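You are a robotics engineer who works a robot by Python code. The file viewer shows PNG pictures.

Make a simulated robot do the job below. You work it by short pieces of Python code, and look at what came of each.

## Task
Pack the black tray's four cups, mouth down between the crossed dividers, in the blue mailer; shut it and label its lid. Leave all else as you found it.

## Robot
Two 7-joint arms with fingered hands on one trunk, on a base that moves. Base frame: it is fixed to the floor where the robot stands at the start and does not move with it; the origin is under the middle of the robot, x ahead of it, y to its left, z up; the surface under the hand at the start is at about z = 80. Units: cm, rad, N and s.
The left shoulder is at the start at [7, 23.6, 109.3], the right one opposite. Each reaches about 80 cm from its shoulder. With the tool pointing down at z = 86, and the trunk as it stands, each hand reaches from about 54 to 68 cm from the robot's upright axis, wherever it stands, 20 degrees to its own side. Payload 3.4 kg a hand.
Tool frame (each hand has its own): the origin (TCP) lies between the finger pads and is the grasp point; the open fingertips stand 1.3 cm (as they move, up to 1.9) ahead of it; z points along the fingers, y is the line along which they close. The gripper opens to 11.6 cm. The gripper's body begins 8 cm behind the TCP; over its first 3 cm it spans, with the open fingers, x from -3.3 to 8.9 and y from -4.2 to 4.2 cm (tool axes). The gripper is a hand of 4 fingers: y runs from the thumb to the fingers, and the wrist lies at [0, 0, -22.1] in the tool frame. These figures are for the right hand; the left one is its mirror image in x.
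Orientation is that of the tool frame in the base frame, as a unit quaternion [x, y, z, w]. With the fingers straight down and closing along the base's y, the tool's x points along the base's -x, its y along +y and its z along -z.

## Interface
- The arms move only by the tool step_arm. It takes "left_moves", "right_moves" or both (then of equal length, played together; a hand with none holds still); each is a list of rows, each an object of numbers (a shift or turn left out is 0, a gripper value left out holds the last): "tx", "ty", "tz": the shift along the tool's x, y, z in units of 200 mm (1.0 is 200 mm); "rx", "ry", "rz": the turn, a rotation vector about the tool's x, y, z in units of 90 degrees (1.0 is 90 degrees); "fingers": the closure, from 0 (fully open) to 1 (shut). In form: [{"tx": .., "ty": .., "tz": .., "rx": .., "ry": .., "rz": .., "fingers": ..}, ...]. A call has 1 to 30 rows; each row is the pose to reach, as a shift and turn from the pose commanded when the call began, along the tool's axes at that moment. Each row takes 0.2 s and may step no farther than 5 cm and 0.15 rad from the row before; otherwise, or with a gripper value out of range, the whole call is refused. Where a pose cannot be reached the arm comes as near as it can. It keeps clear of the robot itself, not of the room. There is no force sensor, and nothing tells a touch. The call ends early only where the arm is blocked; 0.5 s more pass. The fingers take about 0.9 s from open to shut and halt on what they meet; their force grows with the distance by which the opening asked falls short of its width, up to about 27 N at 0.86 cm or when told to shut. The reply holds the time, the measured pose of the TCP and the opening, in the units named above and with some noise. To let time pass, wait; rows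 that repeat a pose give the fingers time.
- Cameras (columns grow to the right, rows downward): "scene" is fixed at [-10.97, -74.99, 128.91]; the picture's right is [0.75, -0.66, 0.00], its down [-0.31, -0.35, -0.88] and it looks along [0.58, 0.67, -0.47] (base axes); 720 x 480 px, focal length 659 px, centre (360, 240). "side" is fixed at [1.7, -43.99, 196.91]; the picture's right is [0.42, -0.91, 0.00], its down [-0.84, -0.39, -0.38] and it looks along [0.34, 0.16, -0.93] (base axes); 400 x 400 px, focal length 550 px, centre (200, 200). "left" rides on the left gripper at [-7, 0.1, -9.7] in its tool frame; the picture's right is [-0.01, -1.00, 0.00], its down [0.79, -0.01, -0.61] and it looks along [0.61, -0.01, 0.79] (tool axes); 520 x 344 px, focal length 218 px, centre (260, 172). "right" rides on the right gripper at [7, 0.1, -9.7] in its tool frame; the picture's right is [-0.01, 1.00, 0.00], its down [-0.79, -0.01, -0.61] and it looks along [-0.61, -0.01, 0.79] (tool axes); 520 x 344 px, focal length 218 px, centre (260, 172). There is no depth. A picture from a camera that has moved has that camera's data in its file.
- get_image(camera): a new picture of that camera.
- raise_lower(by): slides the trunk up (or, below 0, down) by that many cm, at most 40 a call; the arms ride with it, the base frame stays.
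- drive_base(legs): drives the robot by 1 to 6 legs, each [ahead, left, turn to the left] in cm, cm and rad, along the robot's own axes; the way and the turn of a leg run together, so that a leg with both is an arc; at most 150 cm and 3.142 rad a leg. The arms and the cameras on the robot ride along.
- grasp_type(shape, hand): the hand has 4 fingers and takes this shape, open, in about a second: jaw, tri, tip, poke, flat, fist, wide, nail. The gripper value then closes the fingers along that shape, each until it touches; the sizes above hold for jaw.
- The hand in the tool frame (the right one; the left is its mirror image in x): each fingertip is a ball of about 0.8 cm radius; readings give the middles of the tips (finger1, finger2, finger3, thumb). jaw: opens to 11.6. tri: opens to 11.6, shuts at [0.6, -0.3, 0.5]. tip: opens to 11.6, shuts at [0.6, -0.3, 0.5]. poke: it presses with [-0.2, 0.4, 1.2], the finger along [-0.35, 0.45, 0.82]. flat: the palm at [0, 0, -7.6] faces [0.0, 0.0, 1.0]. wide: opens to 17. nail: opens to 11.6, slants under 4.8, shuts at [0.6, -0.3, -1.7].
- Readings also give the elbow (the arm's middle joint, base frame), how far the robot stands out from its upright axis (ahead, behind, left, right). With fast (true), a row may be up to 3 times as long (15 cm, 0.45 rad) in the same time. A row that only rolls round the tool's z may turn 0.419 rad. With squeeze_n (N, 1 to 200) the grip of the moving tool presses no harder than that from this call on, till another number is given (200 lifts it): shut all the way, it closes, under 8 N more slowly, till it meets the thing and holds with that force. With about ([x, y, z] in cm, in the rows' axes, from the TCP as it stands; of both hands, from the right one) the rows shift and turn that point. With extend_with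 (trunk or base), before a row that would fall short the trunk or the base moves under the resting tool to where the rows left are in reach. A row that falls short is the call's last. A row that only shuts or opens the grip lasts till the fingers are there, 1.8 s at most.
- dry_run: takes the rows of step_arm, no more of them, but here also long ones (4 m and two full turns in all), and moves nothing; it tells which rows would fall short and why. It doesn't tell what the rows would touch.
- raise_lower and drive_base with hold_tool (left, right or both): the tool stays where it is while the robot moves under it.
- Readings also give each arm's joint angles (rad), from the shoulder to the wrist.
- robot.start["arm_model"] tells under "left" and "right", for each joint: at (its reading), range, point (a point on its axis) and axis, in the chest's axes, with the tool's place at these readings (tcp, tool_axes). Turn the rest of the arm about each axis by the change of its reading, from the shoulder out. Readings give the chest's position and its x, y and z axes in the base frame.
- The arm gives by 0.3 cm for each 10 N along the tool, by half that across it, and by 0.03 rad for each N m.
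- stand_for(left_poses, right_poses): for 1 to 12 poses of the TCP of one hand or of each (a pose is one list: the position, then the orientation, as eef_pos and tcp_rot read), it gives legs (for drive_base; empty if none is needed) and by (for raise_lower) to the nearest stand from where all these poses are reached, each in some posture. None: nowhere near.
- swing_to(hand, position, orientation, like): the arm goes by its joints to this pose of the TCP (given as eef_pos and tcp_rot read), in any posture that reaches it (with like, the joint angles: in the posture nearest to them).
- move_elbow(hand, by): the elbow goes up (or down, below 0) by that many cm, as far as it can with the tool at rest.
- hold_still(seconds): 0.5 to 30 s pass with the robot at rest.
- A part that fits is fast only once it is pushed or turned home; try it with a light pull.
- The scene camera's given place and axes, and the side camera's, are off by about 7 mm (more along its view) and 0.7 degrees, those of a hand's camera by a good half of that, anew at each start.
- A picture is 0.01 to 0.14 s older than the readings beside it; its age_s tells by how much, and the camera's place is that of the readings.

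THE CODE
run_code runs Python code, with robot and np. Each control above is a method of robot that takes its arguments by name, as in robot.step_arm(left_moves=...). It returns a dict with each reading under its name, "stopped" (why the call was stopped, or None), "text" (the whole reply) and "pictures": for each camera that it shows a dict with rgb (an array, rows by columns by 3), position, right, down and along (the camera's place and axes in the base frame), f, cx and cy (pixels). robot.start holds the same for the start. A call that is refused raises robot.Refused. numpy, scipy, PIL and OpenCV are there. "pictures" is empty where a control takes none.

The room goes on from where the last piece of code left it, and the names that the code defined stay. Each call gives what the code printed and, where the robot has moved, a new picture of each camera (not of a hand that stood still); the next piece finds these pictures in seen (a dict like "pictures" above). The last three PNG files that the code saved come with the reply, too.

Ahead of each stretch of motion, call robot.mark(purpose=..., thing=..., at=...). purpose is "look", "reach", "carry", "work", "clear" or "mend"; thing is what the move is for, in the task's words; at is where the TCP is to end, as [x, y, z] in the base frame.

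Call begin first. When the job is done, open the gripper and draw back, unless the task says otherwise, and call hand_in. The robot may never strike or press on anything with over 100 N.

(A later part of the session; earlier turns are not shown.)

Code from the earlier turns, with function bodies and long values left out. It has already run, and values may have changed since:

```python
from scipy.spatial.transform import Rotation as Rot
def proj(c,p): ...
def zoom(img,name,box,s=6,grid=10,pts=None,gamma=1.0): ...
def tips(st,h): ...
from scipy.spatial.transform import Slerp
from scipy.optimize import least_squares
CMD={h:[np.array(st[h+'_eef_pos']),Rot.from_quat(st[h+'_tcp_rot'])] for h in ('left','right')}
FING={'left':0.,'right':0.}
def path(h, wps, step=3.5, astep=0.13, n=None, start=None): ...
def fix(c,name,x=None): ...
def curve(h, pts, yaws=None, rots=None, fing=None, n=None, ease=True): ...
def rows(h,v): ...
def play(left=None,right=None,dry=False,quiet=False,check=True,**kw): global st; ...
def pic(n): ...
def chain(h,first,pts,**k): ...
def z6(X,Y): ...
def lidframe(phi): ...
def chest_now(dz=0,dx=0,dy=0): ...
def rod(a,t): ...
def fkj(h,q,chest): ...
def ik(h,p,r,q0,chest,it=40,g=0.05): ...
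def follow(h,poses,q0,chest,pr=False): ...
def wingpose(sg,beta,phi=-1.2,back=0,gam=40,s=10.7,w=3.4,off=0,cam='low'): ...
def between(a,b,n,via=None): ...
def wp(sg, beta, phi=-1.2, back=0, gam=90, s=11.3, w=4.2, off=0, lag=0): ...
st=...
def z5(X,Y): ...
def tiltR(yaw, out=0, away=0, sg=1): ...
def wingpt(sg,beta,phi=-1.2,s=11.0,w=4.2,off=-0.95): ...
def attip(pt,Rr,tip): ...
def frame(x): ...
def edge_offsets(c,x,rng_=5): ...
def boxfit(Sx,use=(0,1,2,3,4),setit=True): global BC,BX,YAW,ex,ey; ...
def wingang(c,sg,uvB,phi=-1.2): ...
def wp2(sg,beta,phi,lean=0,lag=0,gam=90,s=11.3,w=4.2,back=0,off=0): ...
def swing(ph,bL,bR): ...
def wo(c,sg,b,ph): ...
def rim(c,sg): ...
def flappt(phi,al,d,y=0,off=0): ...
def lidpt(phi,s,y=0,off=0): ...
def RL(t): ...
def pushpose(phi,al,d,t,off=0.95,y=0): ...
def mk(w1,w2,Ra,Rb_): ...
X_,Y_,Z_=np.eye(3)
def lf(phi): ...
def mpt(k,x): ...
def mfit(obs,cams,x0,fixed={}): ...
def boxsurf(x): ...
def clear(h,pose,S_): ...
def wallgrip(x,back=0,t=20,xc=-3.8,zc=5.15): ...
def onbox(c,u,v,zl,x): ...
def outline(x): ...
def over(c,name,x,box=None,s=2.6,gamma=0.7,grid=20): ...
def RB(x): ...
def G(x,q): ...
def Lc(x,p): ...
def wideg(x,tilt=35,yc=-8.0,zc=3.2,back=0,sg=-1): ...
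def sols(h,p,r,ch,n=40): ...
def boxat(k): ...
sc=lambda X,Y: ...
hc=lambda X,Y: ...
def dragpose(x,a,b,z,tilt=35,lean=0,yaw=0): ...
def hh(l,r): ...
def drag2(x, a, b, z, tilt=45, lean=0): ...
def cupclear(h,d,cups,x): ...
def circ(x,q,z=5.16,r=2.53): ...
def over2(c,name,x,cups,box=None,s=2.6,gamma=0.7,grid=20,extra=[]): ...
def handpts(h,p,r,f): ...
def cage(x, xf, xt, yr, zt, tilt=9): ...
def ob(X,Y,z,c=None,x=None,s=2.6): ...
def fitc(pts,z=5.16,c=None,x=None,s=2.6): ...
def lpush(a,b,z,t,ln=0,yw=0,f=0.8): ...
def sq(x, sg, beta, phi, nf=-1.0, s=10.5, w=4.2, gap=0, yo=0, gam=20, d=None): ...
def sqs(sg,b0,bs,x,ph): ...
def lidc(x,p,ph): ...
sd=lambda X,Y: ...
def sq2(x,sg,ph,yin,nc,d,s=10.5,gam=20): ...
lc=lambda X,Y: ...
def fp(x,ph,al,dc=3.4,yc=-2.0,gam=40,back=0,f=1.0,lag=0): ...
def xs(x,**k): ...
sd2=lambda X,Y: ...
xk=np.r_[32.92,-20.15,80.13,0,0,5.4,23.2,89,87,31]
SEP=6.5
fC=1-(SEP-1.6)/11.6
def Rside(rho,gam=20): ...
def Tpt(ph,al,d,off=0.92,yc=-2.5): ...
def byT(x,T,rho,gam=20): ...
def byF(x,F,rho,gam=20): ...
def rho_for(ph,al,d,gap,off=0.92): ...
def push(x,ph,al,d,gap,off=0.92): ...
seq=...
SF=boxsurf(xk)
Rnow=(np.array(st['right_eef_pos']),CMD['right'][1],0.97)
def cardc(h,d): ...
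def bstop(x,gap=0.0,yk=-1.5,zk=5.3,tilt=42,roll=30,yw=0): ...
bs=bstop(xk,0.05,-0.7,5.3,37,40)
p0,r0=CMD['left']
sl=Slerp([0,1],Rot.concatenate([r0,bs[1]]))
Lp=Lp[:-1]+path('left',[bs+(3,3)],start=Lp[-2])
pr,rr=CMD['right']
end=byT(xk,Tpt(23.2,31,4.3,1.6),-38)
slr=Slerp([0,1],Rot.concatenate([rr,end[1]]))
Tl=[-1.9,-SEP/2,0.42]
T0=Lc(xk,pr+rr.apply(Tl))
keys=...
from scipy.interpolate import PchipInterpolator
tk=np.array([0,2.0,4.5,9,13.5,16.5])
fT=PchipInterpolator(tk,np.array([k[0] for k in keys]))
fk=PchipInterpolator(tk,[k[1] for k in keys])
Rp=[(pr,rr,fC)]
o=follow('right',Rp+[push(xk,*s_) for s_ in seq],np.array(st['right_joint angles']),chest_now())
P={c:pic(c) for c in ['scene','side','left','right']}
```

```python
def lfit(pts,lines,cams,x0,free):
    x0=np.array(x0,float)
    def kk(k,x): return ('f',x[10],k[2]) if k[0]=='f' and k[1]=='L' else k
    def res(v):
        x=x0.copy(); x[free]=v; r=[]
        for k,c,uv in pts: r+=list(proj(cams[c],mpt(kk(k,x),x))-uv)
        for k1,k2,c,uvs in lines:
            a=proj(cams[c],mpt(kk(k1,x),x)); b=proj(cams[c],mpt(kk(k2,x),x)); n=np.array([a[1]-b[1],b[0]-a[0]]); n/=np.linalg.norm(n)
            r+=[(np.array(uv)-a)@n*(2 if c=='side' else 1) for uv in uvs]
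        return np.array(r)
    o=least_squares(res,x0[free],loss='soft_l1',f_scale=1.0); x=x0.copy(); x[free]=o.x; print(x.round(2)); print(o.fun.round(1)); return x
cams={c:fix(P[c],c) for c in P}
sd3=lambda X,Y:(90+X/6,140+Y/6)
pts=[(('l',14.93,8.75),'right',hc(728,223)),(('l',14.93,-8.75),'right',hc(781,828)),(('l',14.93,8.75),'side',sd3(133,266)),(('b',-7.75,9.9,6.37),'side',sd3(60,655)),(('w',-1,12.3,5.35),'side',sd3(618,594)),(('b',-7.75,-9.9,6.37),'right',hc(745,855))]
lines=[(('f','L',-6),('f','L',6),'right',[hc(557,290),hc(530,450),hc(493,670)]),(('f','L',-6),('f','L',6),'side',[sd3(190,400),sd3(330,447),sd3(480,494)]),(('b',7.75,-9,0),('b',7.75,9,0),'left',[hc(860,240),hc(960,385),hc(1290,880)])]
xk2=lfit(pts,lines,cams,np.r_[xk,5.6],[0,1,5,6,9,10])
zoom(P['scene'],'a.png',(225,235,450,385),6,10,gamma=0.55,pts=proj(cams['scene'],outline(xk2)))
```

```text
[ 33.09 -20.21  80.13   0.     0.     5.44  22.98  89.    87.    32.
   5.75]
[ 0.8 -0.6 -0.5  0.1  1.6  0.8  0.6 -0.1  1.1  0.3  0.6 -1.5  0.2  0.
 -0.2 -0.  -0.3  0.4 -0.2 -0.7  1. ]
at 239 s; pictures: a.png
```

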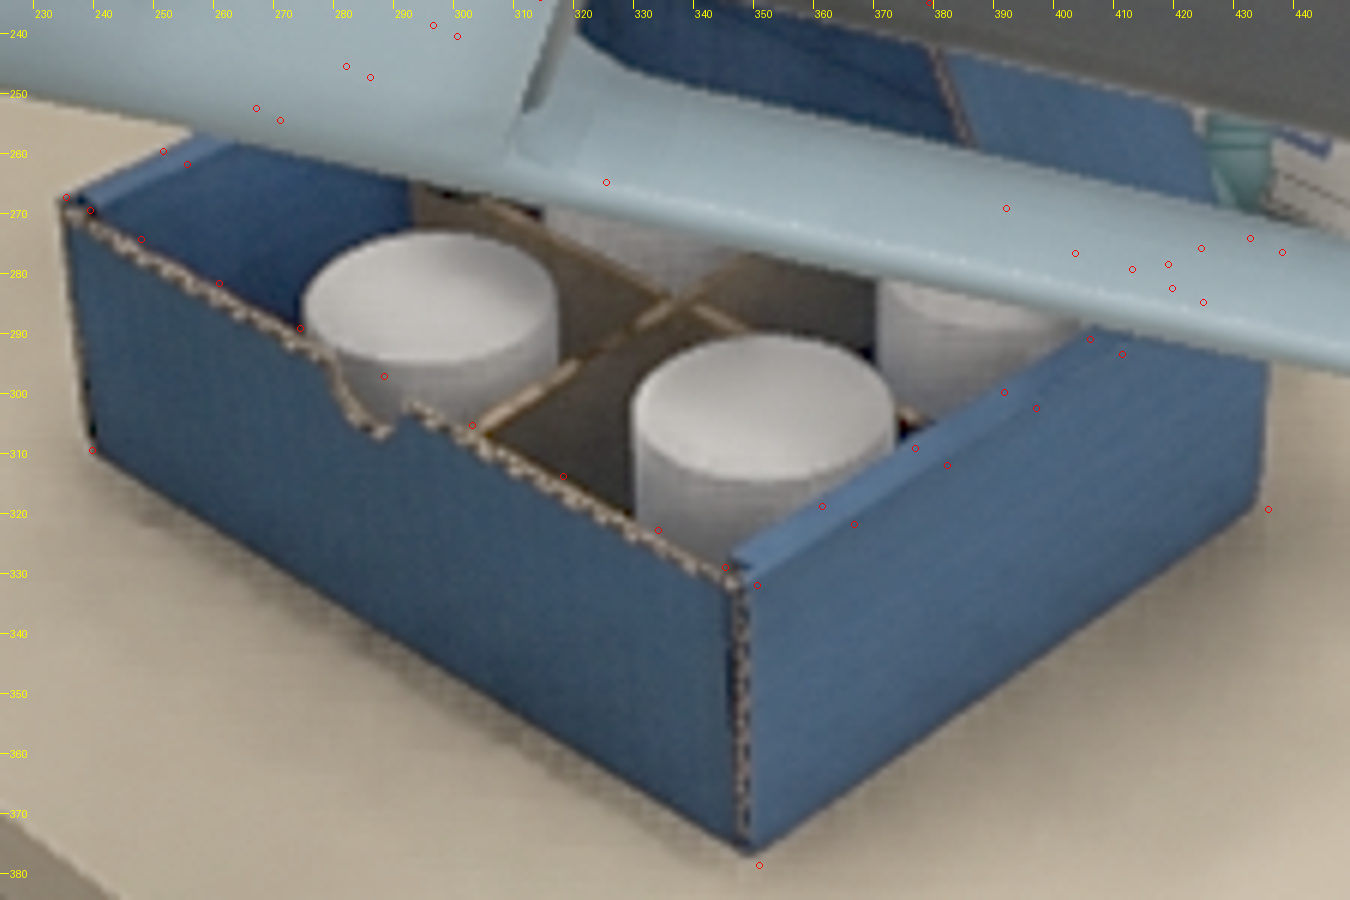

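```python
xk=np.r_[33.05,-20.17,80.13,0,0,5.4,23,89,87,32]
seq=[(23,32,4.4,0.8),(25,39,4.35,0.7),(27.5,47,4.3,0.6),(30,55,4.25,0.6),(32,63,4.2,0.6),(34,71,4.15,0.6)]
Rp=[push(xk,*s_,off=0.86) for s_ in seq]
robot.mark(purpose="work",thing="flap and lid of the mailer",at=[float(v) for v in push(xk,71,101.5,3.8,0.1)[0]])
play(right=Rp)
P={c:pic(c) for c in ['scene','side','left','right']}
xq=xs(xk,ph=34,al=71)
over2('right','a.png',xq,[]); over2('side','b.png',xq,[],(90,140,250,280),6,0.6,10)
print(lidc(xk,tips(st,'right'),34),st['right_fingertips'])
```

```text
right pos [31.5, -22.64, 100.27] err [-0.17 -0.08 -0.1 ] rerr [ 0.1 -0.  -0.2] open 4.94 q [0.901, 0.923, -1.189, 1.845, 2.285, -0.791, 0.333] elbow [13.37, -66.19, 111.03]
t 241.2 stopped None base [-12.15, -23.69, 0.074] chest [-11.53, -23.93, 121.88]
[[15.94 -1.24 -3.45]
 [13.2  -2.46 -1.29]
 [17.14 -2.65  3.83]
 [19.88 -1.31  1.75]] [[1.84, 3.25, 0.48], [-1.85, 3.2, 0.52], [-1.9, -3.26, 0.32], [1.79, -3.27, 0.41]]
at 241 s; pictures: scene, right, side, a.png, b.png
```

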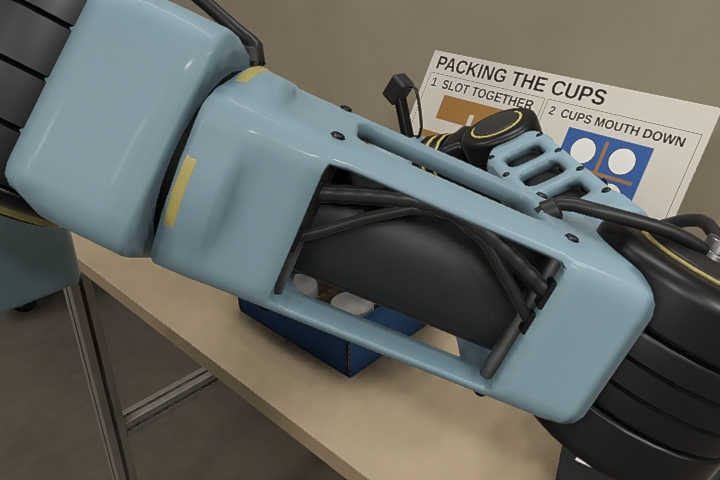

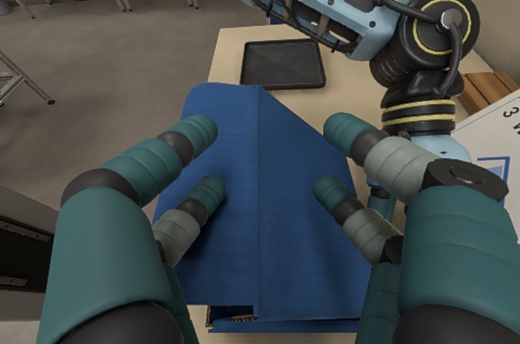

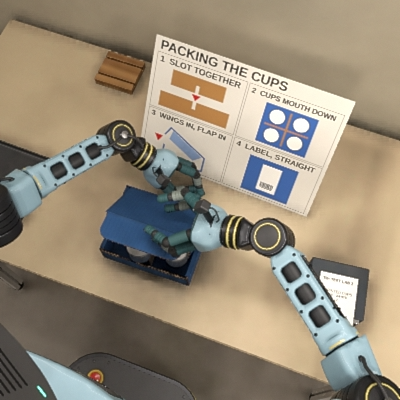

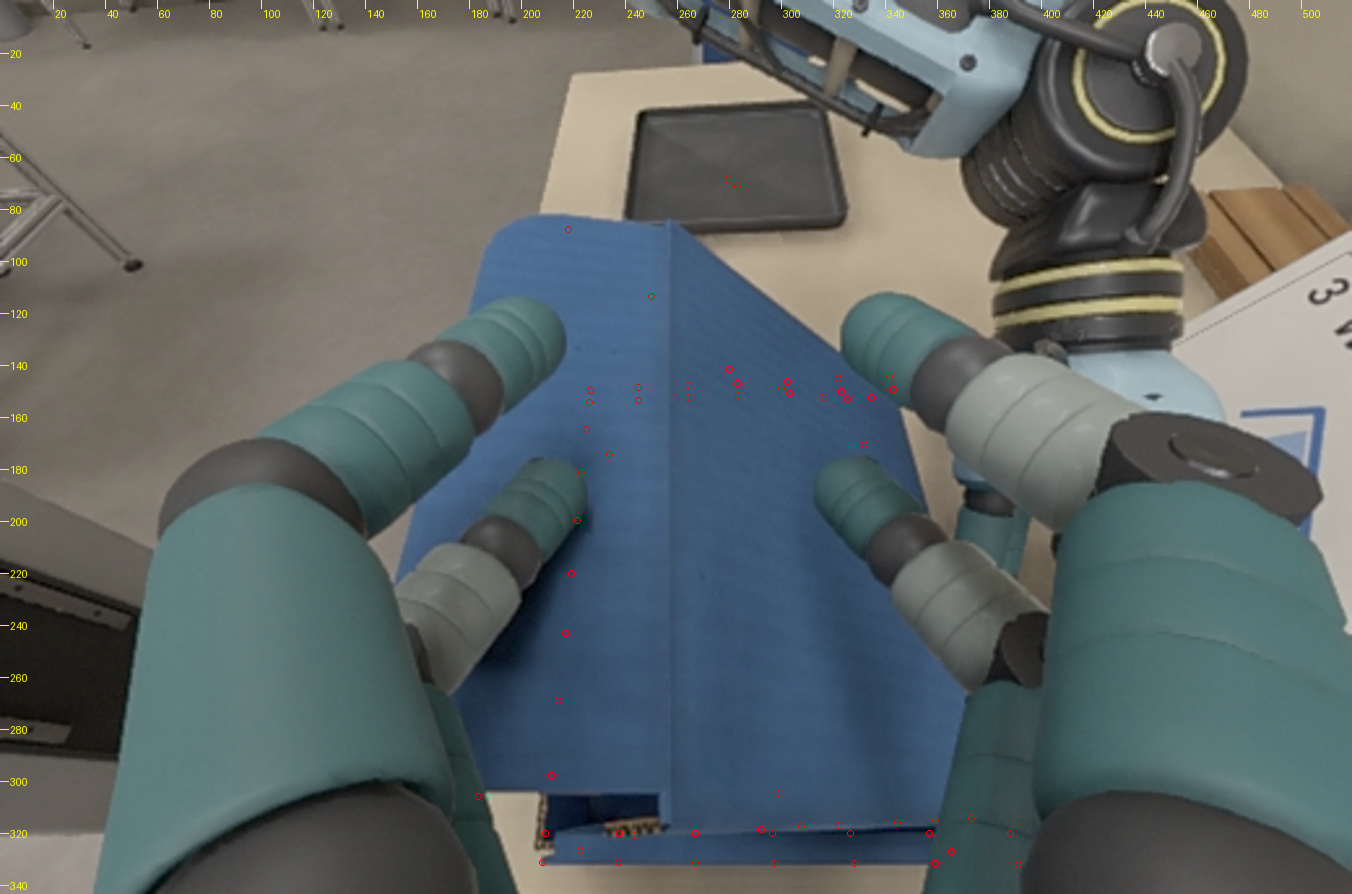

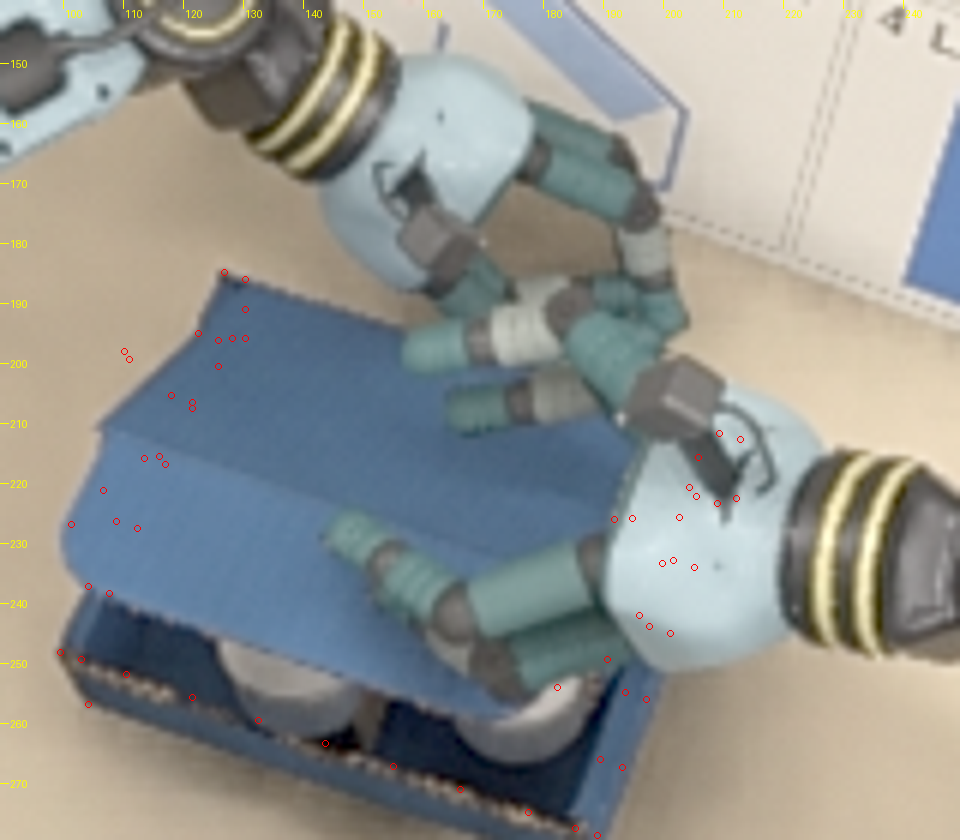

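```python
cams={c:fix(P[c],c) for c in P}
pts=[(('l',14.93,8.75),'right',hc(668,220)),(('l',14.93,-8.75),'right',hc(665,827)),(('l',14.93,8.75),'side',sd3(96,430)),(('b',-7.75,9.9,6.37),'side',sd3(60,650)),(('b',7.75,9.9,6.37),'side',sd3(222,268)),(('b',-7.75,-9.9,6.37),'right',hc(543,861))]
lines=[(('f','L',-6),('f','L',6),'right',[hc(482,270),hc(470,320),hc(412,520),hc(397,578)]),(('f','L',-6),('f','L',6),'side',[sd3(130,607),sd3(300,662),sd3(440,706)])]
xk3=lfit(pts,lines,cams,np.r_[xs(xk,ph=42,al=50),5.75],[0,1,5,6,9])
def flapc(x,p):
    H,sh,n=lf(x[6]); _,fh,fn=lf(x[6]+x[9]); q=Lc(x,p)-H-14.93*sh; return np.c_[q@fh,q[:,1],-q@fn].round(2)
print(lidc(xk3,tips(st,'right'),xk3[6]),flapc(xk3,tips(st,'right')))
```

```text
[ 33.13 -20.18  80.13   0.     0.     5.5   43.98  89.    87.    34.47
   5.75]
[ 0.5  0.1  0.4 -0.1  1.  -0.4  0.6  0.5  1.1  0.5  0.3 -0.5  0.5  1.1
 -0.3 -0.  -0.4  0.4  1.4]
[[15.16 -1.23 -6.1 ]
 [12.84 -2.45 -3.5 ]
 [17.6  -2.62  0.86]
 [19.94 -1.28 -1.66]] [[-3.26 -1.23  5.16]
 [-3.71 -2.45  1.7 ]
 [ 2.69 -2.62  0.8 ]
 [ 3.19 -1.28  4.21]]
at 241 s; pictures: none, as the robot has not moved
```

```python
FL_=5.75
def boxsurf(x):
    S_={}
    S_['lid']=[mpt(('l',s,y),x) for s in np.arange(0,15,0.7) for y in np.linspace(-8.75,8.75,22)]
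    S_['flap']=[mpt(('f',d,y),x) for d in np.linspace(0,FL_,12) for y in np.linspace(-8.3,8.3,30)]
    for sg,n in((1,'Lw'),(-1,'Rw')):
        S_[n]=[mpt(('w',sg,s,w),x) for w in np.linspace(0,5.35,9) for s in np.linspace(np.interp(w,[0,.9,1.9,2.85,4.1,5.35],[0.2,.5,1.1,2,3.9,6.6]),14.25-w*0.365,16)]
    S_['front']=[mpt(('b',-7.62-0.3*z/6.4,y,z),x) for y in np.linspace(-10,10,40) for z in (1,2,3,4,4.7,5.5,6.37)]
    S_['back']=[mpt(('b',7.6,y,z),x) for y in np.linspace(-10,10,30) for z in (3,4.7,6.4)]
    for sg,n in((1,'Lwall'),(-1,'Rwall')): S_[n]=[mpt(('b',xx,sg*y,z),x) for xx in np.linspace(-7.7,7.7,24) for y in(9.3,9.9) for z in (4.7,5.5,6.4)]
    return {k:np.array(v) for k,v in S_.items()}
def Fpose(x,ph,al,d,lag,sep,gam=35,off=0.85,yc=-2.0,f=None):
    r=Rside(ph+al-lag,gam); F=Tpt(ph,al,d,off,yc)
    return G(x,F-r.apply([-1.9,sep/2,0.42])),RB(x)*r,(1-(sep-1.6)/11.6 if f is None else f)
xk=np.r_[33.1,-20.17,80.13,0,0,5.45,23,89,87,32]
bsn=(np.array(st['left_eef_pos']),CMD['left'][1],1.0)
plan=[(23,32,4.8,0,1.4),(23,60,4.8,0,1.4),(22,80,4.65,12,1.45),(21,95,4.5,24,1.55),(20,105,4.4,32,1.7),(20,105,4.3,42,2.6),(20,105,4.1,55,3.4),(20,105,3.9,70,4.0),(25,104,3.7,85,4.0),(35,104,3.6,95,4.0),(50,103,3.5,105,4.0),(62,102,3.4,110,4.0),(68,102,3.4,112,4.0),(72,101,3.4,114,4.0)]
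for gam in (35,42):
  for s_ in plan:
    d=Fpose(xk,*s_,gam=gam); c=clear('right',d,boxsurf(xs(xk,ph=s_[0],al=s_[1]))); c_,r_=handpts('right',*d)
    print(gam,s_,{k:c[k] for k in('lid','flap','Rw','front','Rwall')},hh(bsn,d),'wrist',(d[0]-d[1].apply([0,0,22.1])).round(0),'low',(c_[:,2]-r_).min().round(0))
  o=follow('right',[Fpose(xk,*s_,gam=gam) for s_ in plan],np.array([1.016,1.079,-1.433,2.339,0.424,-0.417,1.283]),chest_now()); print(o[:3]); print(np.array(o[3]).round(2))
```

```text
35 (23, 32, 4.8, 0, 1.4) {'lid': 4.2, 'flap': -0.4, 'Rw': 6.6, 'front': 13.9, 'Rwall': 14.2} 10.4 wrist [ 21. -41. 111.] low 100.0
35 (23, 60, 4.8, 0, 1.4) {'lid': 4.1, 'flap': -0.4, 'Rw': 4.3, 'front': 10.1, 'Rwall': 10.5} 9.9 wrist [ 18. -41. 103.] low 96.0
35 (22, 80, 4.65, 12, 1.45) {'lid': 4.0, 'flap': -0.4, 'Rw': 3.5, 'front': 8.1, 'Rwall': 8.7} 9.0 wrist [ 18. -41.  99.] low 94.0
35 (21, 95, 4.5, 24, 1.55) {'lid': 3.9, 'flap': -0.4, 'Rw': 3.2, 'front': 6.9, 'Rwall': 7.4} 8.2 wrist [ 18. -41.  98.] low 93.0
35 (20, 105, 4.4, 32, 1.7) {'lid': 3.8, 'flap': -0.5, 'Rw': 3.1, 'front': 6.2, 'Rwall': 6.7} 7.5 wrist [ 19. -41.  97.] low 92.0
35 (20, 105, 4.3, 42, 2.6) {'lid': 3.6, 'flap': 0.1, 'Rw': 3.7, 'front': 6.5, 'Rwall': 7.0} 7.6 wrist [ 19. -41.  99.] low 93.0
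35 (20, 105, 4.1, 55, 3.4) {'lid': 3.4, 'flap': 0.1, 'Rw': 4.3, 'front': 6.9, 'Rwall': 7.4} 7.8 wrist [ 19. -41. 102.] low 93.0
35 (20, 105, 3.9, 70, 4.0) {'lid': 3.2, 'flap': 0.1, 'Rw': 4.6, 'front': 7.8, 'Rwall': 8.4} 7.7 wrist [ 21. -41. 106.] low 94.0
35 (25, 104, 3.7, 85, 4.0) {'lid': 2.8, 'flap': 0.1, 'Rw': 4.2, 'front': 8.3, 'Rwall': 8.9} 8.3 wrist [ 21. -41. 107.] low 95.0
35 (35, 104, 3.6, 95, 4.0) {'lid': 2.4, 'flap': 0.1, 'Rw': 3.8, 'front': 6.6, 'Rwall': 7.6} 9.7 wrist [ 20. -41. 106.] low 93.0
35 (50, 103, 3.5, 105, 4.0) {'lid': 1.9, 'flap': 0.1, 'Rw': 3.4, 'front': 3.2, 'Rwall': 5.8} 11.9 wrist [ 17. -41. 102.] low 89.0
35 (62, 102, 3.4, 110, 4.0) {'lid': 1.6, 'flap': 0.1, 'Rw': 3.2, 'front': 1.1, 'Rwall': 5.2} 13.6 wrist [ 15. -41.  97.] low 86.0
35 (68, 102, 3.4, 112, 4.0) {'lid': 1.5, 'flap': 0.1, 'Rw': 3.2, 'front': 1.1, 'Rwall': 4.8} 14.4 wrist [ 14. -41.  95.] low 84.0
35 (72, 101, 3.4, 114, 4.0) {'lid': 1.4, 'flap': 0.1, 'Rw': 3.1, 'front': 0.6, 'Rwall': 4.5} 14.8 wrist [ 14. -41.  94.] low 83.0
(np.float64(0.14), np.int64(4), np.float64(0.0))
[[ 1.08  1.13 -1.48  2.37  0.56 -0.3   1.17]
 [ 0.22  0.99 -0.92  2.3  -0.44 -0.1   1.27]
 [ 0.    0.85 -0.75  2.21 -0.6   0.05  1.19]
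 [-0.04  0.79 -0.7   2.14 -0.62  0.12  1.14]
 [-0.04  0.75 -0.69  2.1  -0.62  0.16  1.1 ]
 [ 0.15  0.9  -0.88  2.17 -0.53 -0.    1.28]
 [ 0.51  1.03 -1.2   2.24 -0.29 -0.15  1.43]
 [ 0.96  1.08 -1.55  2.27  0.15 -0.21  1.43]
 [ 1.21  1.08 -1.74  2.29  0.5  -0.22  1.36]
 [ 1.03  1.1  -1.64  2.32  0.4  -0.24  1.35]
 [ 0.67  1.09 -1.45  2.3   0.1  -0.22  1.38]
 [ 0.33  1.04 -1.24  2.22 -0.18 -0.15  1.39]
 [ 0.15  0.98 -1.11  2.16 -0.32 -0.09  1.35]
 [ 0.08  0.94 -1.06  2.12 -0.35 -0.05  1.32]]
42 (23, 32, 4.8, 0, 1.4) {'lid': 4.2, 'flap': -0.4, 'Rw': 7.1, 'front': 14.1, 'Rwall': 14.6} 10.4 wrist [ 19. -39. 113.] low 101.0
42 (23, 60, 4.8, 0, 1.4) {'lid': 4.1, 'flap': -0.4, 'Rw': 4.8, 'front': 10.1, 'Rwall': 10.7} 9.9 wrist [ 16. -39. 103.] low 96.0
42 (22, 80, 4.65, 12, 1.45) {'lid': 4.0, 'flap': -0.4, 'Rw': 4.1, 'front': 8.1, 'Rwall': 8.7} 9.0 wrist [ 16. -39.  99.] low 94.0
42 (21, 95, 4.5, 24, 1.55) {'lid': 3.9, 'flap': -0.4, 'Rw': 3.9, 'front': 6.9, 'Rwall': 7.5} 8.2 wrist [ 16. -39.  98.] low 93.0
42 (20, 105, 4.4, 32, 1.7) {'lid': 3.8, 'flap': -0.5, 'Rw': 3.8, 'front': 6.2, 'Rwall': 6.7} 7.5 wrist [ 17. -39.  97.] low 92.0
42 (20, 105, 4.3, 42, 2.6) {'lid': 3.6, 'flap': 0.1, 'Rw': 4.3, 'front': 6.6, 'Rwall': 7.2} 7.6 wrist [ 17. -39.  99.] low 93.0
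42 (20, 105, 4.1, 55, 3.4) {'lid': 3.4, 'flap': 0.1, 'Rw': 4.9, 'front': 7.0, 'Rwall': 7.7} 7.8 wrist [ 17. -39. 103.] low 93.0
42 (20, 105, 3.9, 70, 4.0) {'lid': 3.2, 'flap': 0.1, 'Rw': 5.2, 'front': 8.0, 'Rwall': 8.8} 7.7 wrist [ 19. -39. 107.] low 94.0
42 (25, 104, 3.7, 85, 4.0) {'lid': 2.9, 'flap': 0.1, 'Rw': 4.8, 'front': 8.6, 'Rwall': 9.3} 8.3 wrist [ 20. -39. 109.] low 95.0
42 (35, 104, 3.6, 95, 4.0) {'lid': 2.6, 'flap': 0.1, 'Rw': 4.4, 'front': 6.6, 'Rwall': 8.1} 9.7 wrist [ 18. -39. 107.] low 93.0
42 (50, 103, 3.5, 105, 4.0) {'lid': 2.2, 'flap': 0.1, 'Rw': 4.0, 'front': 3.2, 'Rwall': 6.4} 11.9 wrist [ 15. -39. 103.] low 90.0
42 (62, 102, 3.4, 110, 4.0) {'lid': 1.9, 'flap': 0.1, 'Rw': 3.8, 'front': 1.1, 'Rwall': 5.8} 13.6 wrist [ 13. -40.  99.] low 86.0
42 (68, 102, 3.4, 112, 4.0) {'lid': 1.9, 'flap': 0.1, 'Rw': 3.7, 'front': 1.1, 'Rwall': 5.8} 14.4 wrist [ 12. -40.  96.] low 84.0
42 (72, 101, 3.4, 114, 4.0) {'lid': 1.8, 'flap': 0.1, 'Rw': 3.6, 'front': 0.6, 'Rwall': 5.1} 14.8 wrist [ 12. -40.  95.] low 83.0
(np.float64(0.08), np.int64(4), np.float64(0.0))
[[ 1.    1.08 -1.39  2.44  0.42 -0.53  1.29]
 [ 0.33  1.   -1.1   2.35 -0.72 -0.35  1.54]
 [ 0.05  0.86 -0.87  2.25 -1.13 -0.18  1.69]
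 [-0.13  0.7  -0.68  2.19 -1.33 -0.01  1.73]
 [-0.21  0.58 -0.57  2.14 -1.33  0.12  1.64]
 [ 0.23  0.91 -1.03  2.22 -0.91 -0.25  1.65]
 [ 0.55  1.01 -1.28  2.3  -0.39 -0.37  1.51]
 [ 0.86  1.04 -1.45  2.34  0.15 -0.44  1.4 ]
 [ 1.01  1.05 -1.52  2.36  0.5  -0.48  1.32]
 [ 0.88  1.06 -1.48  2.38  0.37 -0.48  1.34]
 [ 0.62  1.05 -1.41  2.36  0.05 -0.45  1.41]
 [ 0.36  1.01 -1.3   2.29 -0.3  -0.37  1.47]
 [ 0.19  0.96 -1.19  2.22 -0.49 -0.31  1.51]
 [ 0.11  0.93 -1.14  2.18 -0.56 -0.27  1.51]]
at 241 s; pictures: none, as the robot has not moved
```

```python
import inspect
from PIL import Image
for n in ['side','scene','right']:
    pic(n)
    Image.fromarray(P[n]['rgb']).resize((P[n]['rgb'].shape[1]*2,P[n]['rgb'].shape[0]*2),Image.LANCZOS).save(f'cur_{n}.png')
```

```text
at 241 s; pictures: cur_side.png, cur_scene.png, cur_right.png
```

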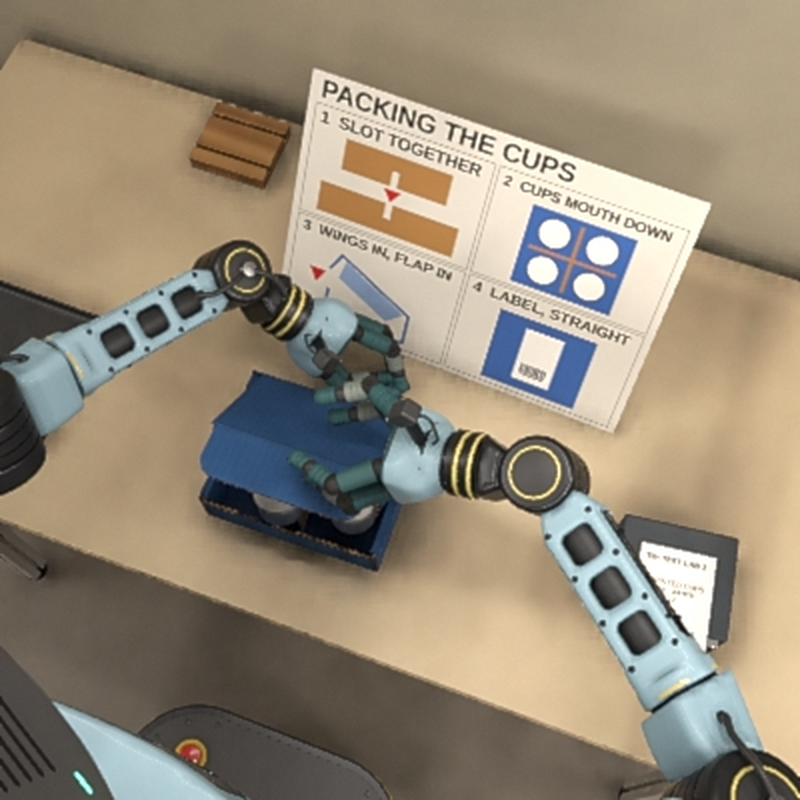

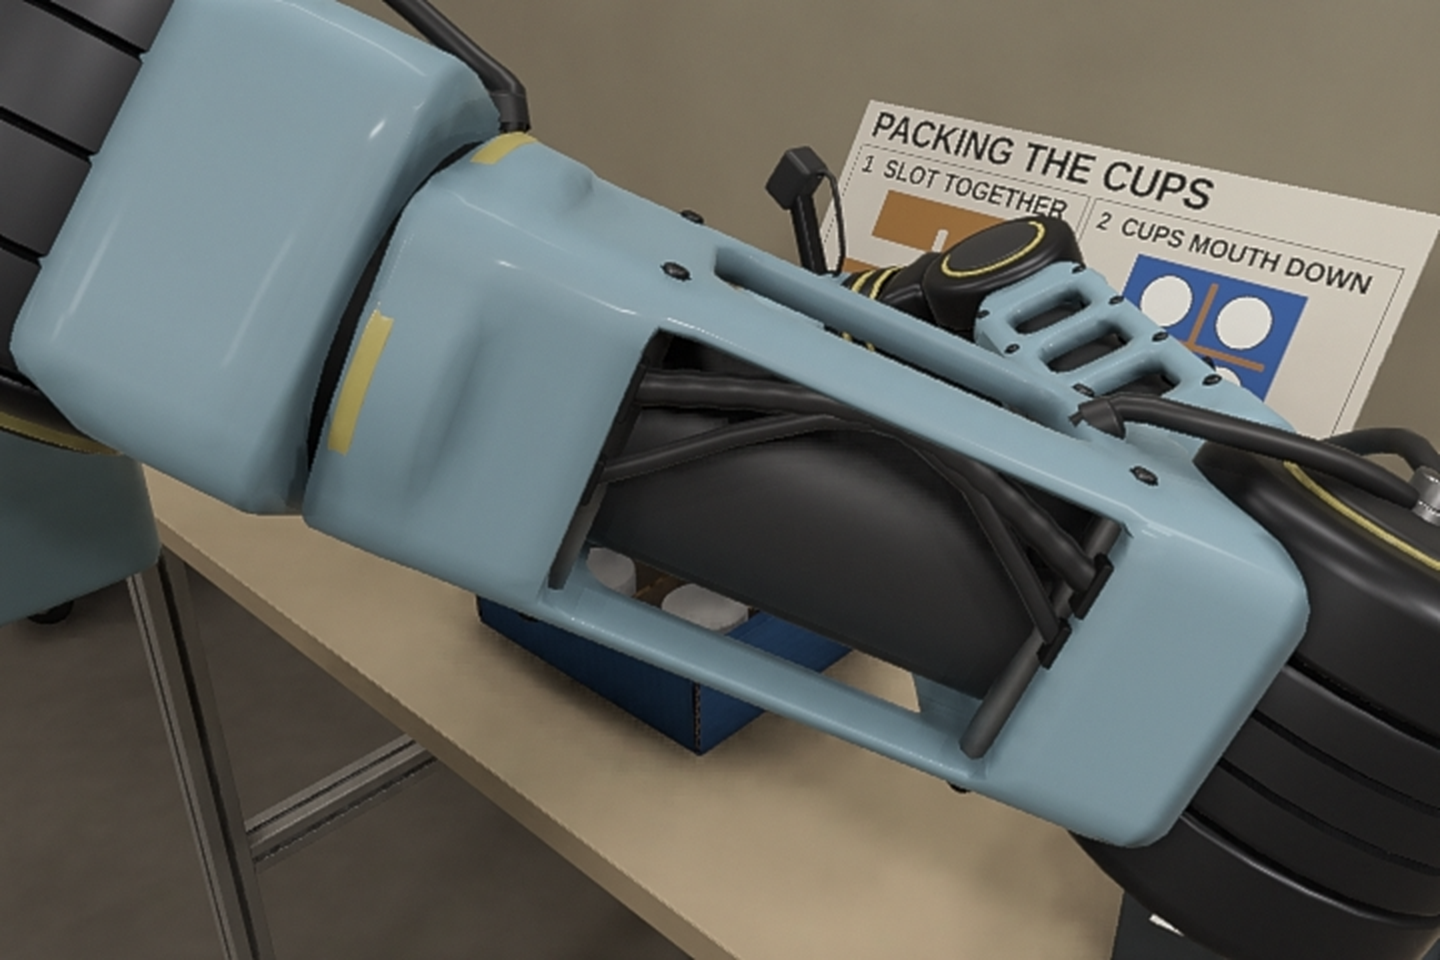

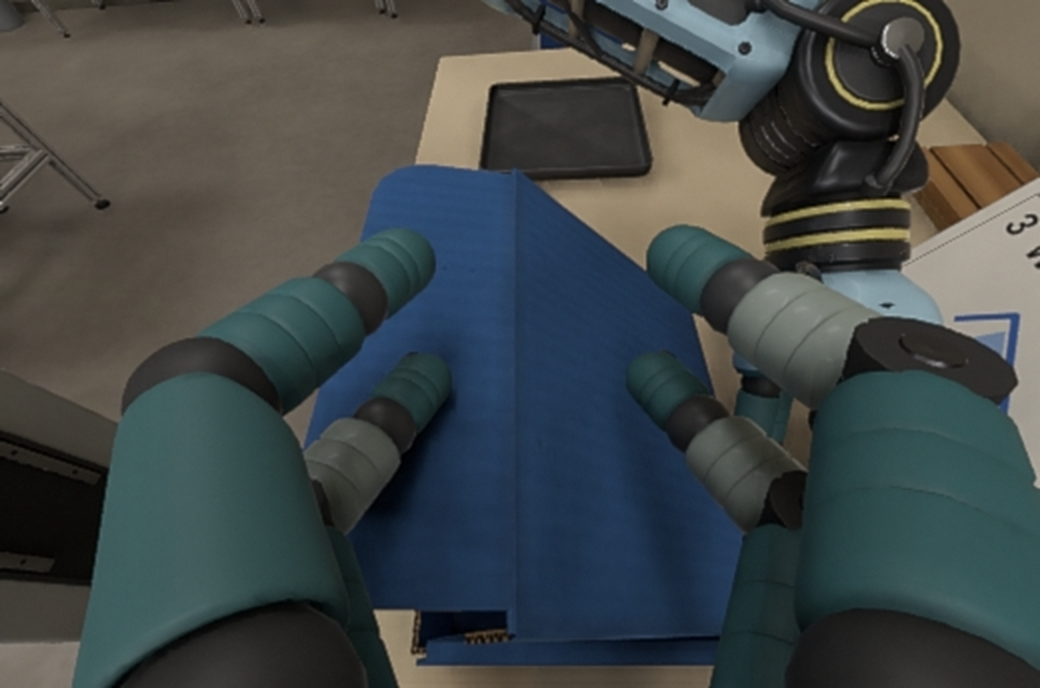

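```python
def byT2(x,T,rho,gam,sep):
    r=Rside(rho,gam); return G(x,T-r.apply([-1.9,-sep/2,0.42])),RB(x)*r,1-(sep-1.6)/11.6
cur=(CMD['right'][0],CMD['right'][1],FING['right'])
print('thumb now',Lc(xk,tips(st,'right')).round(2))
print(flapc(xs(xk,ph=44,al=34),tips(st,'right')))
W=[(33,byT2(xk,Tpt(33,32,3.6,1.0,-2.5),3,21,6.5)),
   (23,byT2(xk,Tpt(23,32,4.6,1.3,-2.4),14,24,6.5)),
   (23,byT2(xk,Tpt(23,32,6.3,1.9,-2.3),27,28,6.5)),
   (23,byT2(xk,Tpt(23,32,7.6,0.3,-2.2),41,32,6.5)),
   (23,byT2(xk,Tpt(23,32,7.0,-1.9,-2.1),52,35,5.6)),
   (23,byT2(xk,Tpt(23,32,4.8,-2.2,-2.0),55,35,4.4))]
L_=(CMD['left'][0],CMD['left'][1],1.0)
for ph,w in W:
    print(ph,w[0].round(1),round(w[2],2),clear('right',w,boxsurf(xs(xk,ph=ph))),hh(L_,w))
pl=path('right',[(w[0],w[1],w[2],2.2) for _,w in W]); print(len(pl))
for p_ in pl: print(p_[0].round(1),clear('right',p_,{k:v for k,v in boxsurf(xk).items() if k in('lid','flap','Rw')}))
q0=np.array(st['right_joints']) if 'right_joints' in st else None
print([k for k in st if 'right' in k])
```

```text
thumb now [[ 1.51 -1.24 21.51]
 [ 1.25 -2.46 18.04]
 [-5.19 -2.64 18.44]
 [-5.   -1.3  21.87]]
[[-3.26 -1.24  5.19]
 [-3.72 -2.46  1.74]
 [ 2.67 -2.64  0.79]
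 [ 3.19 -1.3   4.19]]
33 [ 33.1 -22.4 103.5] 0.58 {'lid': 3.2, 'flap': 0.2, 'Lw': 11.3, 'Rw': 5.5, 'front': 14.8, 'back': 15.1, 'Lwall': 18.2, 'Rwall': 15.5} 6.2
23 [ 34.7 -22.  106.6] 0.58 {'lid': 4.2, 'flap': 0.5, 'Lw': 11.6, 'Rw': 6.8, 'front': 17.9, 'back': 18.4, 'Lwall': 20.2, 'Rwall': 17.9} 8.5
23 [ 33.  -22.  108.6] 0.58 {'lid': 6.0, 'flap': 1.2, 'Lw': 12.4, 'Rw': 8.6, 'front': 18.9, 'back': 20.5, 'Lwall': 21.4, 'Rwall': 19.2} 11.6
23 [ 30.2 -22.  108.4] 0.58 {'lid': 7.0, 'flap': 1.1, 'Lw': 12.9, 'Rw': 9.6, 'front': 17.9, 'back': 21.0, 'Lwall': 20.8, 'Rwall': 18.3} 13.2
23 [ 28.5 -22.  106. ] 0.66 {'lid': 6.6, 'flap': 1.5, 'Lw': 12.2, 'Rw': 8.8, 'front': 15.3, 'back': 19.7, 'Lwall': 19.0, 'Rwall': 15.6} 12.6
23 [ 29.6 -21.8 104. ] 0.76 {'lid': 4.6, 'flap': 1.4, 'Lw': 10.9, 'Rw': 6.6, 'front': 13.4, 'back': 17.5, 'Lwall': 17.7, 'Rwall': 13.7} 10.5
12
[ 32.4 -22.5 102. ] {'lid': -0.2, 'flap': -0.2, 'Rw': 1.7}
[ 33.1 -22.4 103.5] {'lid': 1.4, 'flap': 0.3, 'Rw': 3.6}
[ 33.9 -22.2 105.1] {'lid': 3.5, 'flap': -0.7, 'Rw': 5.8}
[ 34.7 -22.  106.6] {'lid': 4.2, 'flap': 0.5, 'Rw': 6.8}
[ 33.9 -22.  107.6] {'lid': 5.1, 'flap': 0.8, 'Rw': 7.8}
[ 33.  -22.  108.6] {'lid': 6.0, 'flap': 1.2, 'Rw': 8.6}
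[ 31.6 -22.  108.5] {'lid': 6.4, 'flap': 0.8, 'Rw': 9.1}
[ 30.2 -22.  108.4] {'lid': 7.0, 'flap': 1.1, 'Rw': 9.6}
[ 29.4 -22.  107.2] {'lid': 6.7, 'flap': 0.9, 'Rw': 9.2}
[ 28.5 -22.  106. ] {'lid': 6.6, 'flap': 1.5, 'Rw': 8.8}
[ 29.1 -21.9 105. ] {'lid': 5.6, 'flap': 1.3, 'Rw': 7.6}
[ 29.6 -21.8 104. ] {'lid': 4.6, 'flap': 1.4, 'Rw': 6.6}
['right_eef_pos', 'right_tcp_rot', 'right_opening', 'right_shape', 'right_fingertips', 'right_joint angles', 'right_elbow', "right joints allow a turn about the tool's z of"]
at 241 s; pictures: none, as the robot has not moved
```

```python
robot.mark(purpose="reach",thing="mailer's front flap",at=[float(v) for v in W[-1][1][0]])
play(right=pl)
print(flapc(xk,tips(st,'right')))
```

```text
right pos [29.58, -21.83, 104.15] err [-0.04 -0.07  0.12] rerr [0.3 0.4 0.2] open 2.67 q [0.93, 1.124, -1.319, 2.384, 0.698, -0.335, 1.0] elbow [10.24, -69.5, 113.7]
t 244.2 stopped None base [-12.15, -23.69, 0.074] chest [-11.59, -23.83, 121.7]
[[ 7.98  0.12  2.29]
 [ 4.9  -2.07  2.13]
 [ 4.81 -1.97 -1.99]
 [ 7.96  0.12 -2.06]]
at 244 s; pictures: scene, right, side
```

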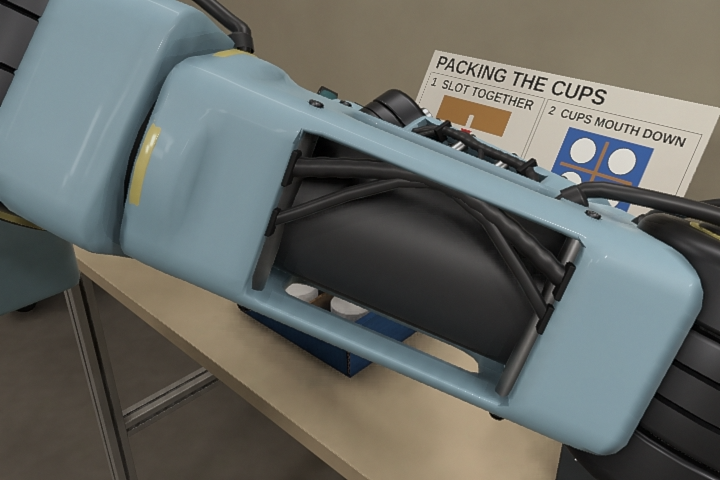

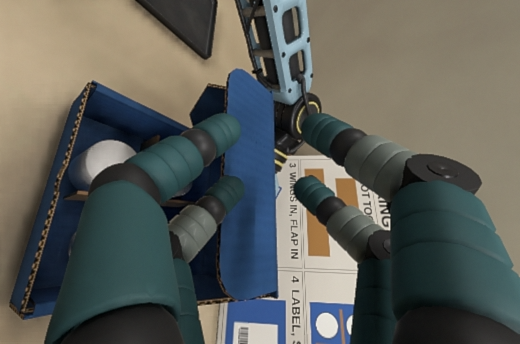

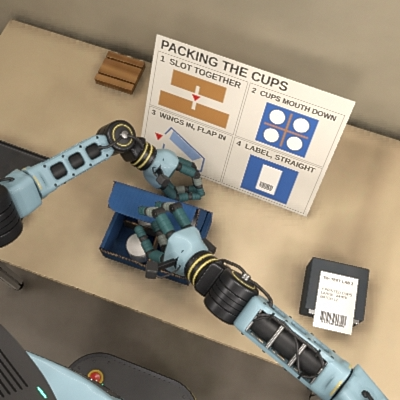

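```python
for n in ['side','right']: P[n]=pic(n)
over2('right','a.png',xk,[],s=2.6)
over2('side','b.png',xk,[],box=(90,140,250,280),s=6,grid=10)
zoom(P['right'],'c.png',(0,0,520,344),2.6,20,gamma=0.7)
```

```text
at 244 s; pictures: a.png, b.png, c.png
```

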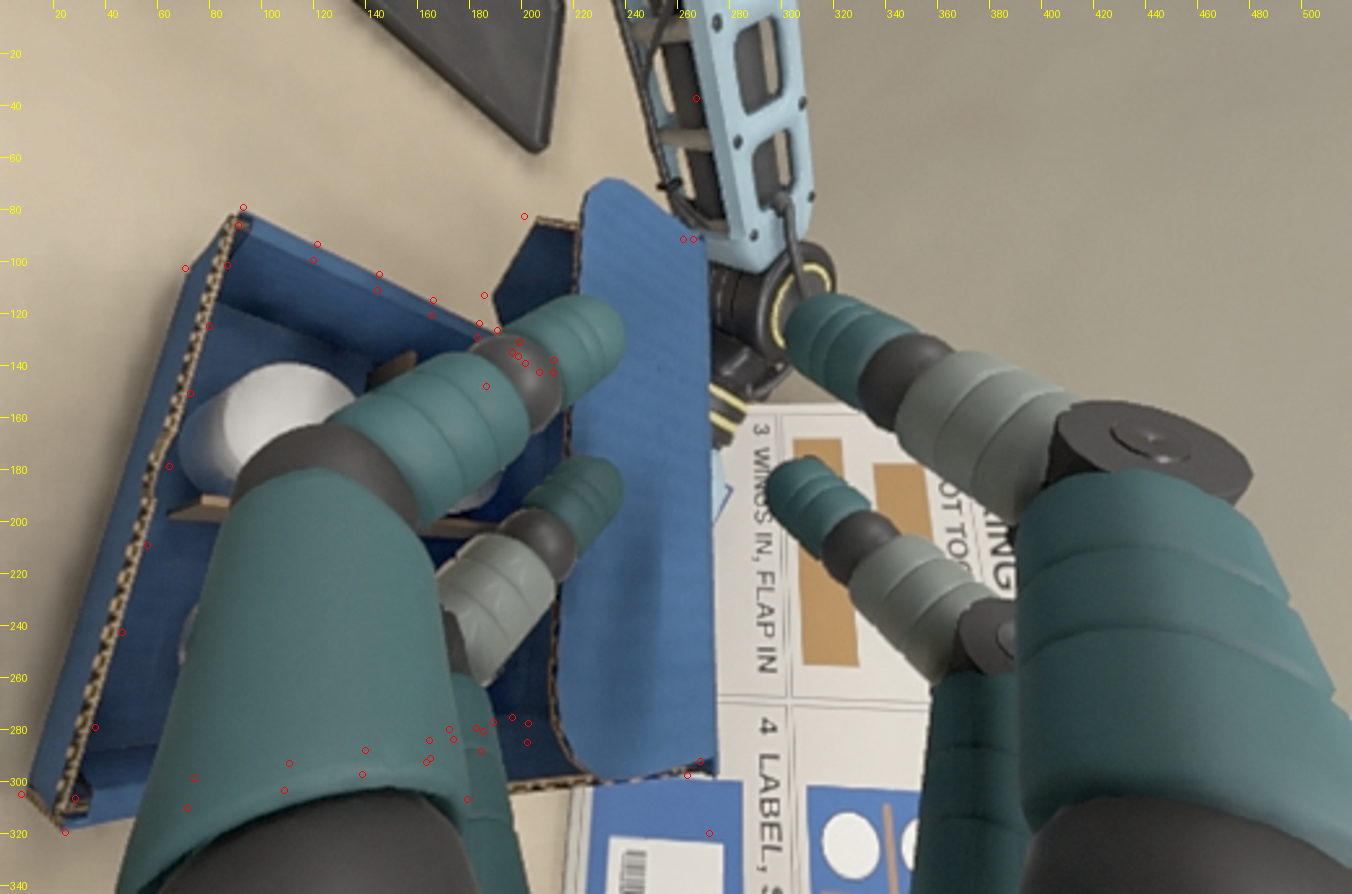

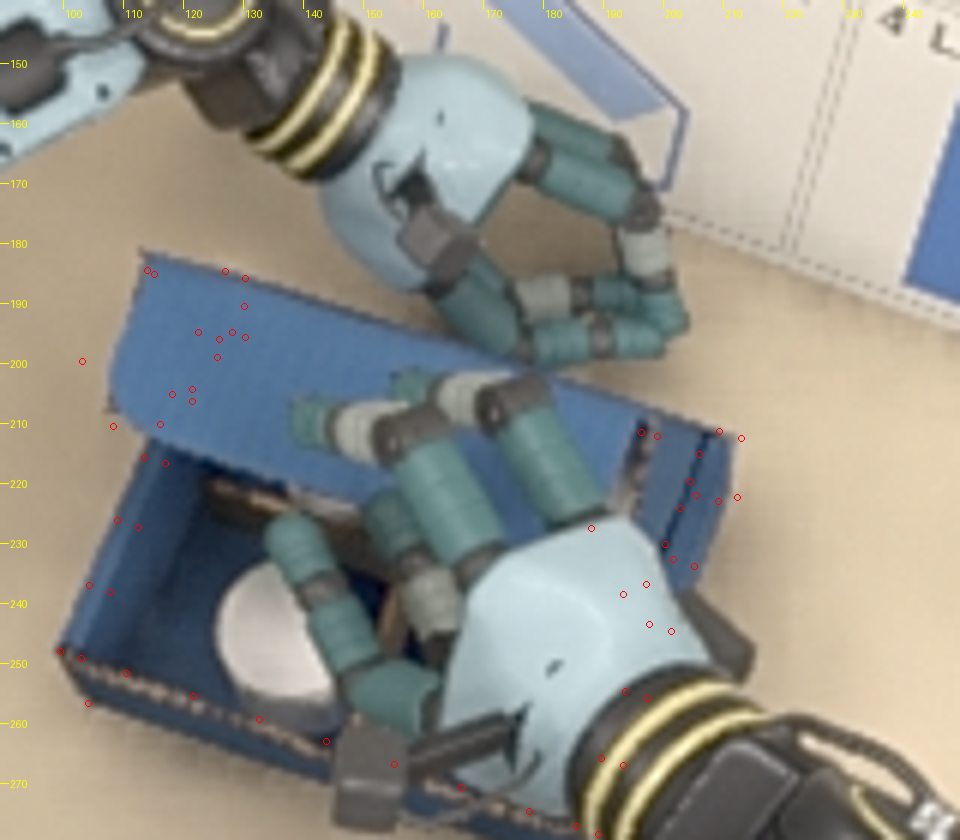

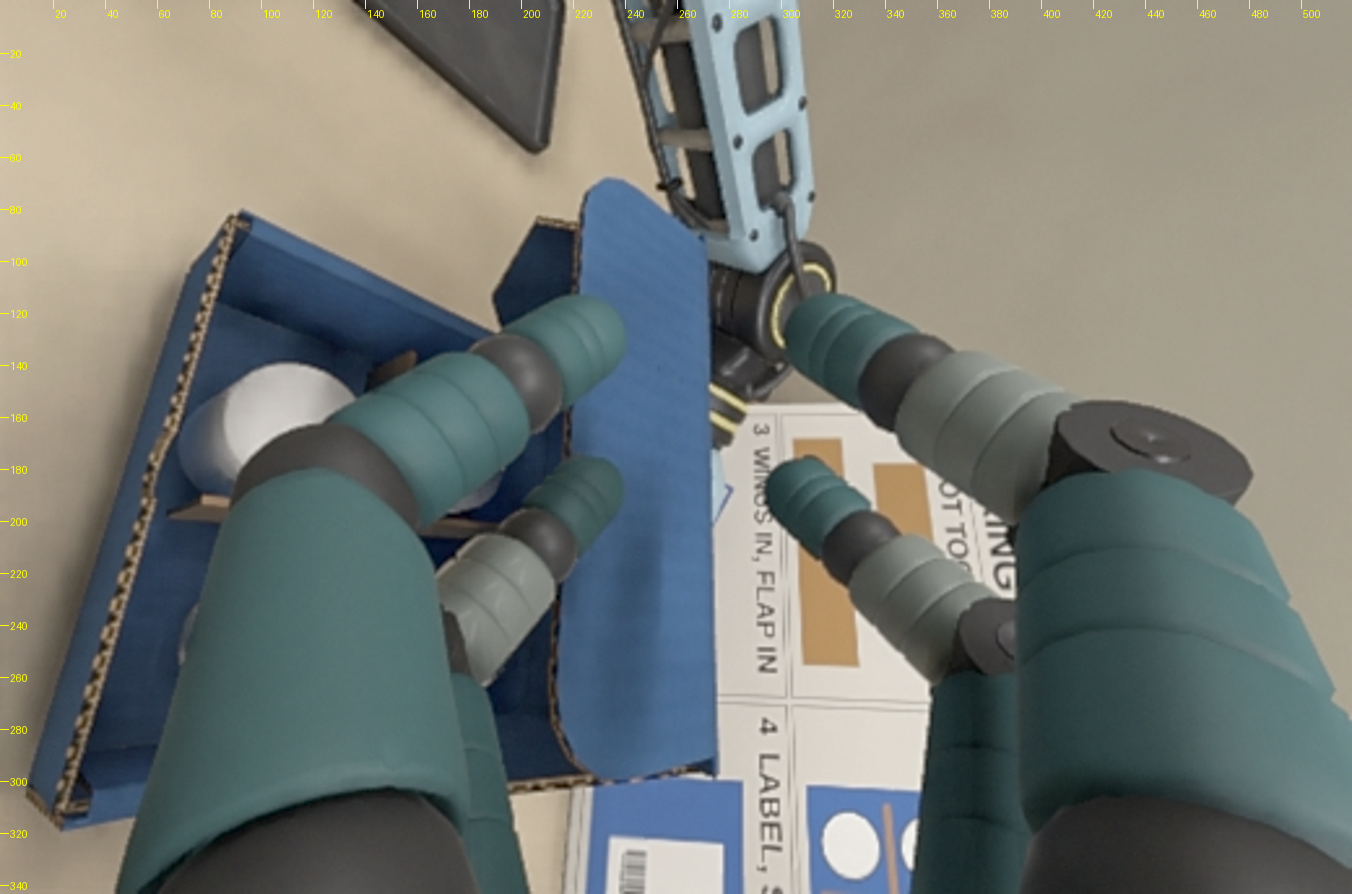

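```python
cams={c:fix(P[c],c) for c in ('right','side')}
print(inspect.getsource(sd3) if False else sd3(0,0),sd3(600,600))
x0=np.r_[xs(xk,ph=21,al=65),5.75]
pts=[(('l',14.93,-8.75),'right',np.array(hc(718,773))),(('f',0,8.3),'right',np.array(hc(703,236))),(('l',14.93,8.75),'side',np.array(sd3(140,252)))]
lines=[(('f','L',-6),('f','L',6),'right',[hc(580,230),hc(567,440),hc(555,640)]),
       (('f',0,-6),('f',0,6),'right',[hc(710,300),hc(714,560),hc(716,740)]),
       (('f',0,8.3),('f',3,8.3),'right',[hc(650,194),hc(690,226)]),
       (('f',0,-8.3),('f',3,-8.3),'right',[hc(640,776),hc(700,762)]),
       (('f',0,-6),('f',0,6),'side',[sd3(200,272),sd3(450,343),sd3(620,397)]),
       (('f','L',-6),('f','L',6),'side',[sd3(170,449),sd3(300,490),sd3(350,503)]),
       (('f',0,8.3),('f',3,8.3),'side',[sd3(133,290),sd3(115,355)])]
xa=lfit(pts,lines,cams,x0,[6,9])
xb=lfit(pts,lines,cams,x0,[0,1,6,9,10])
for x in (xa,xb):
    print(flapc(x,tips(st,'right'))); T=Lc(x,tips(st,'right'))[2]; print(T.round(2),'dist from hinge',np.hypot(T[0]-7.62,T[2]-6.37).round(2),'ang',np.degrees(np.arctan2(7.62-T[0],T[2]-6.37)).round(1))
print(np.array(st['right_fingertips']))
```

```text
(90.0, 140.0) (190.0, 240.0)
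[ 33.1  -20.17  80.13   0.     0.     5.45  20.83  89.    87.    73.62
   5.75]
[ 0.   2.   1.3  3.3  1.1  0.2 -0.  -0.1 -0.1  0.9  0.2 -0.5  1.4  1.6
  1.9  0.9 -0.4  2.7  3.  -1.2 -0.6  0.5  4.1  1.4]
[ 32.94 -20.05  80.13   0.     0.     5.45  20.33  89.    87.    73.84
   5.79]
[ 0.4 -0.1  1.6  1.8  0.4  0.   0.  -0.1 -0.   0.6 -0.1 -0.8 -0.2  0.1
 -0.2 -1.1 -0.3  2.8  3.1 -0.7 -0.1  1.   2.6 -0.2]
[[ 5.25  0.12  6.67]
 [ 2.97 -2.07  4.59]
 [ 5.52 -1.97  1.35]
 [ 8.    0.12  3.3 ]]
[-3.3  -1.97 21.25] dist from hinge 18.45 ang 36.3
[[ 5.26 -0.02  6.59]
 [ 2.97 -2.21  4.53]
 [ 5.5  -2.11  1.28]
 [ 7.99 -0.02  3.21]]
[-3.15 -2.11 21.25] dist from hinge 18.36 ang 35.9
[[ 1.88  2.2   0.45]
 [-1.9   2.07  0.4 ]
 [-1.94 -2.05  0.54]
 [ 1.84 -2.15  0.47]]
at 244 s; pictures: none, as the robot has not moved
```

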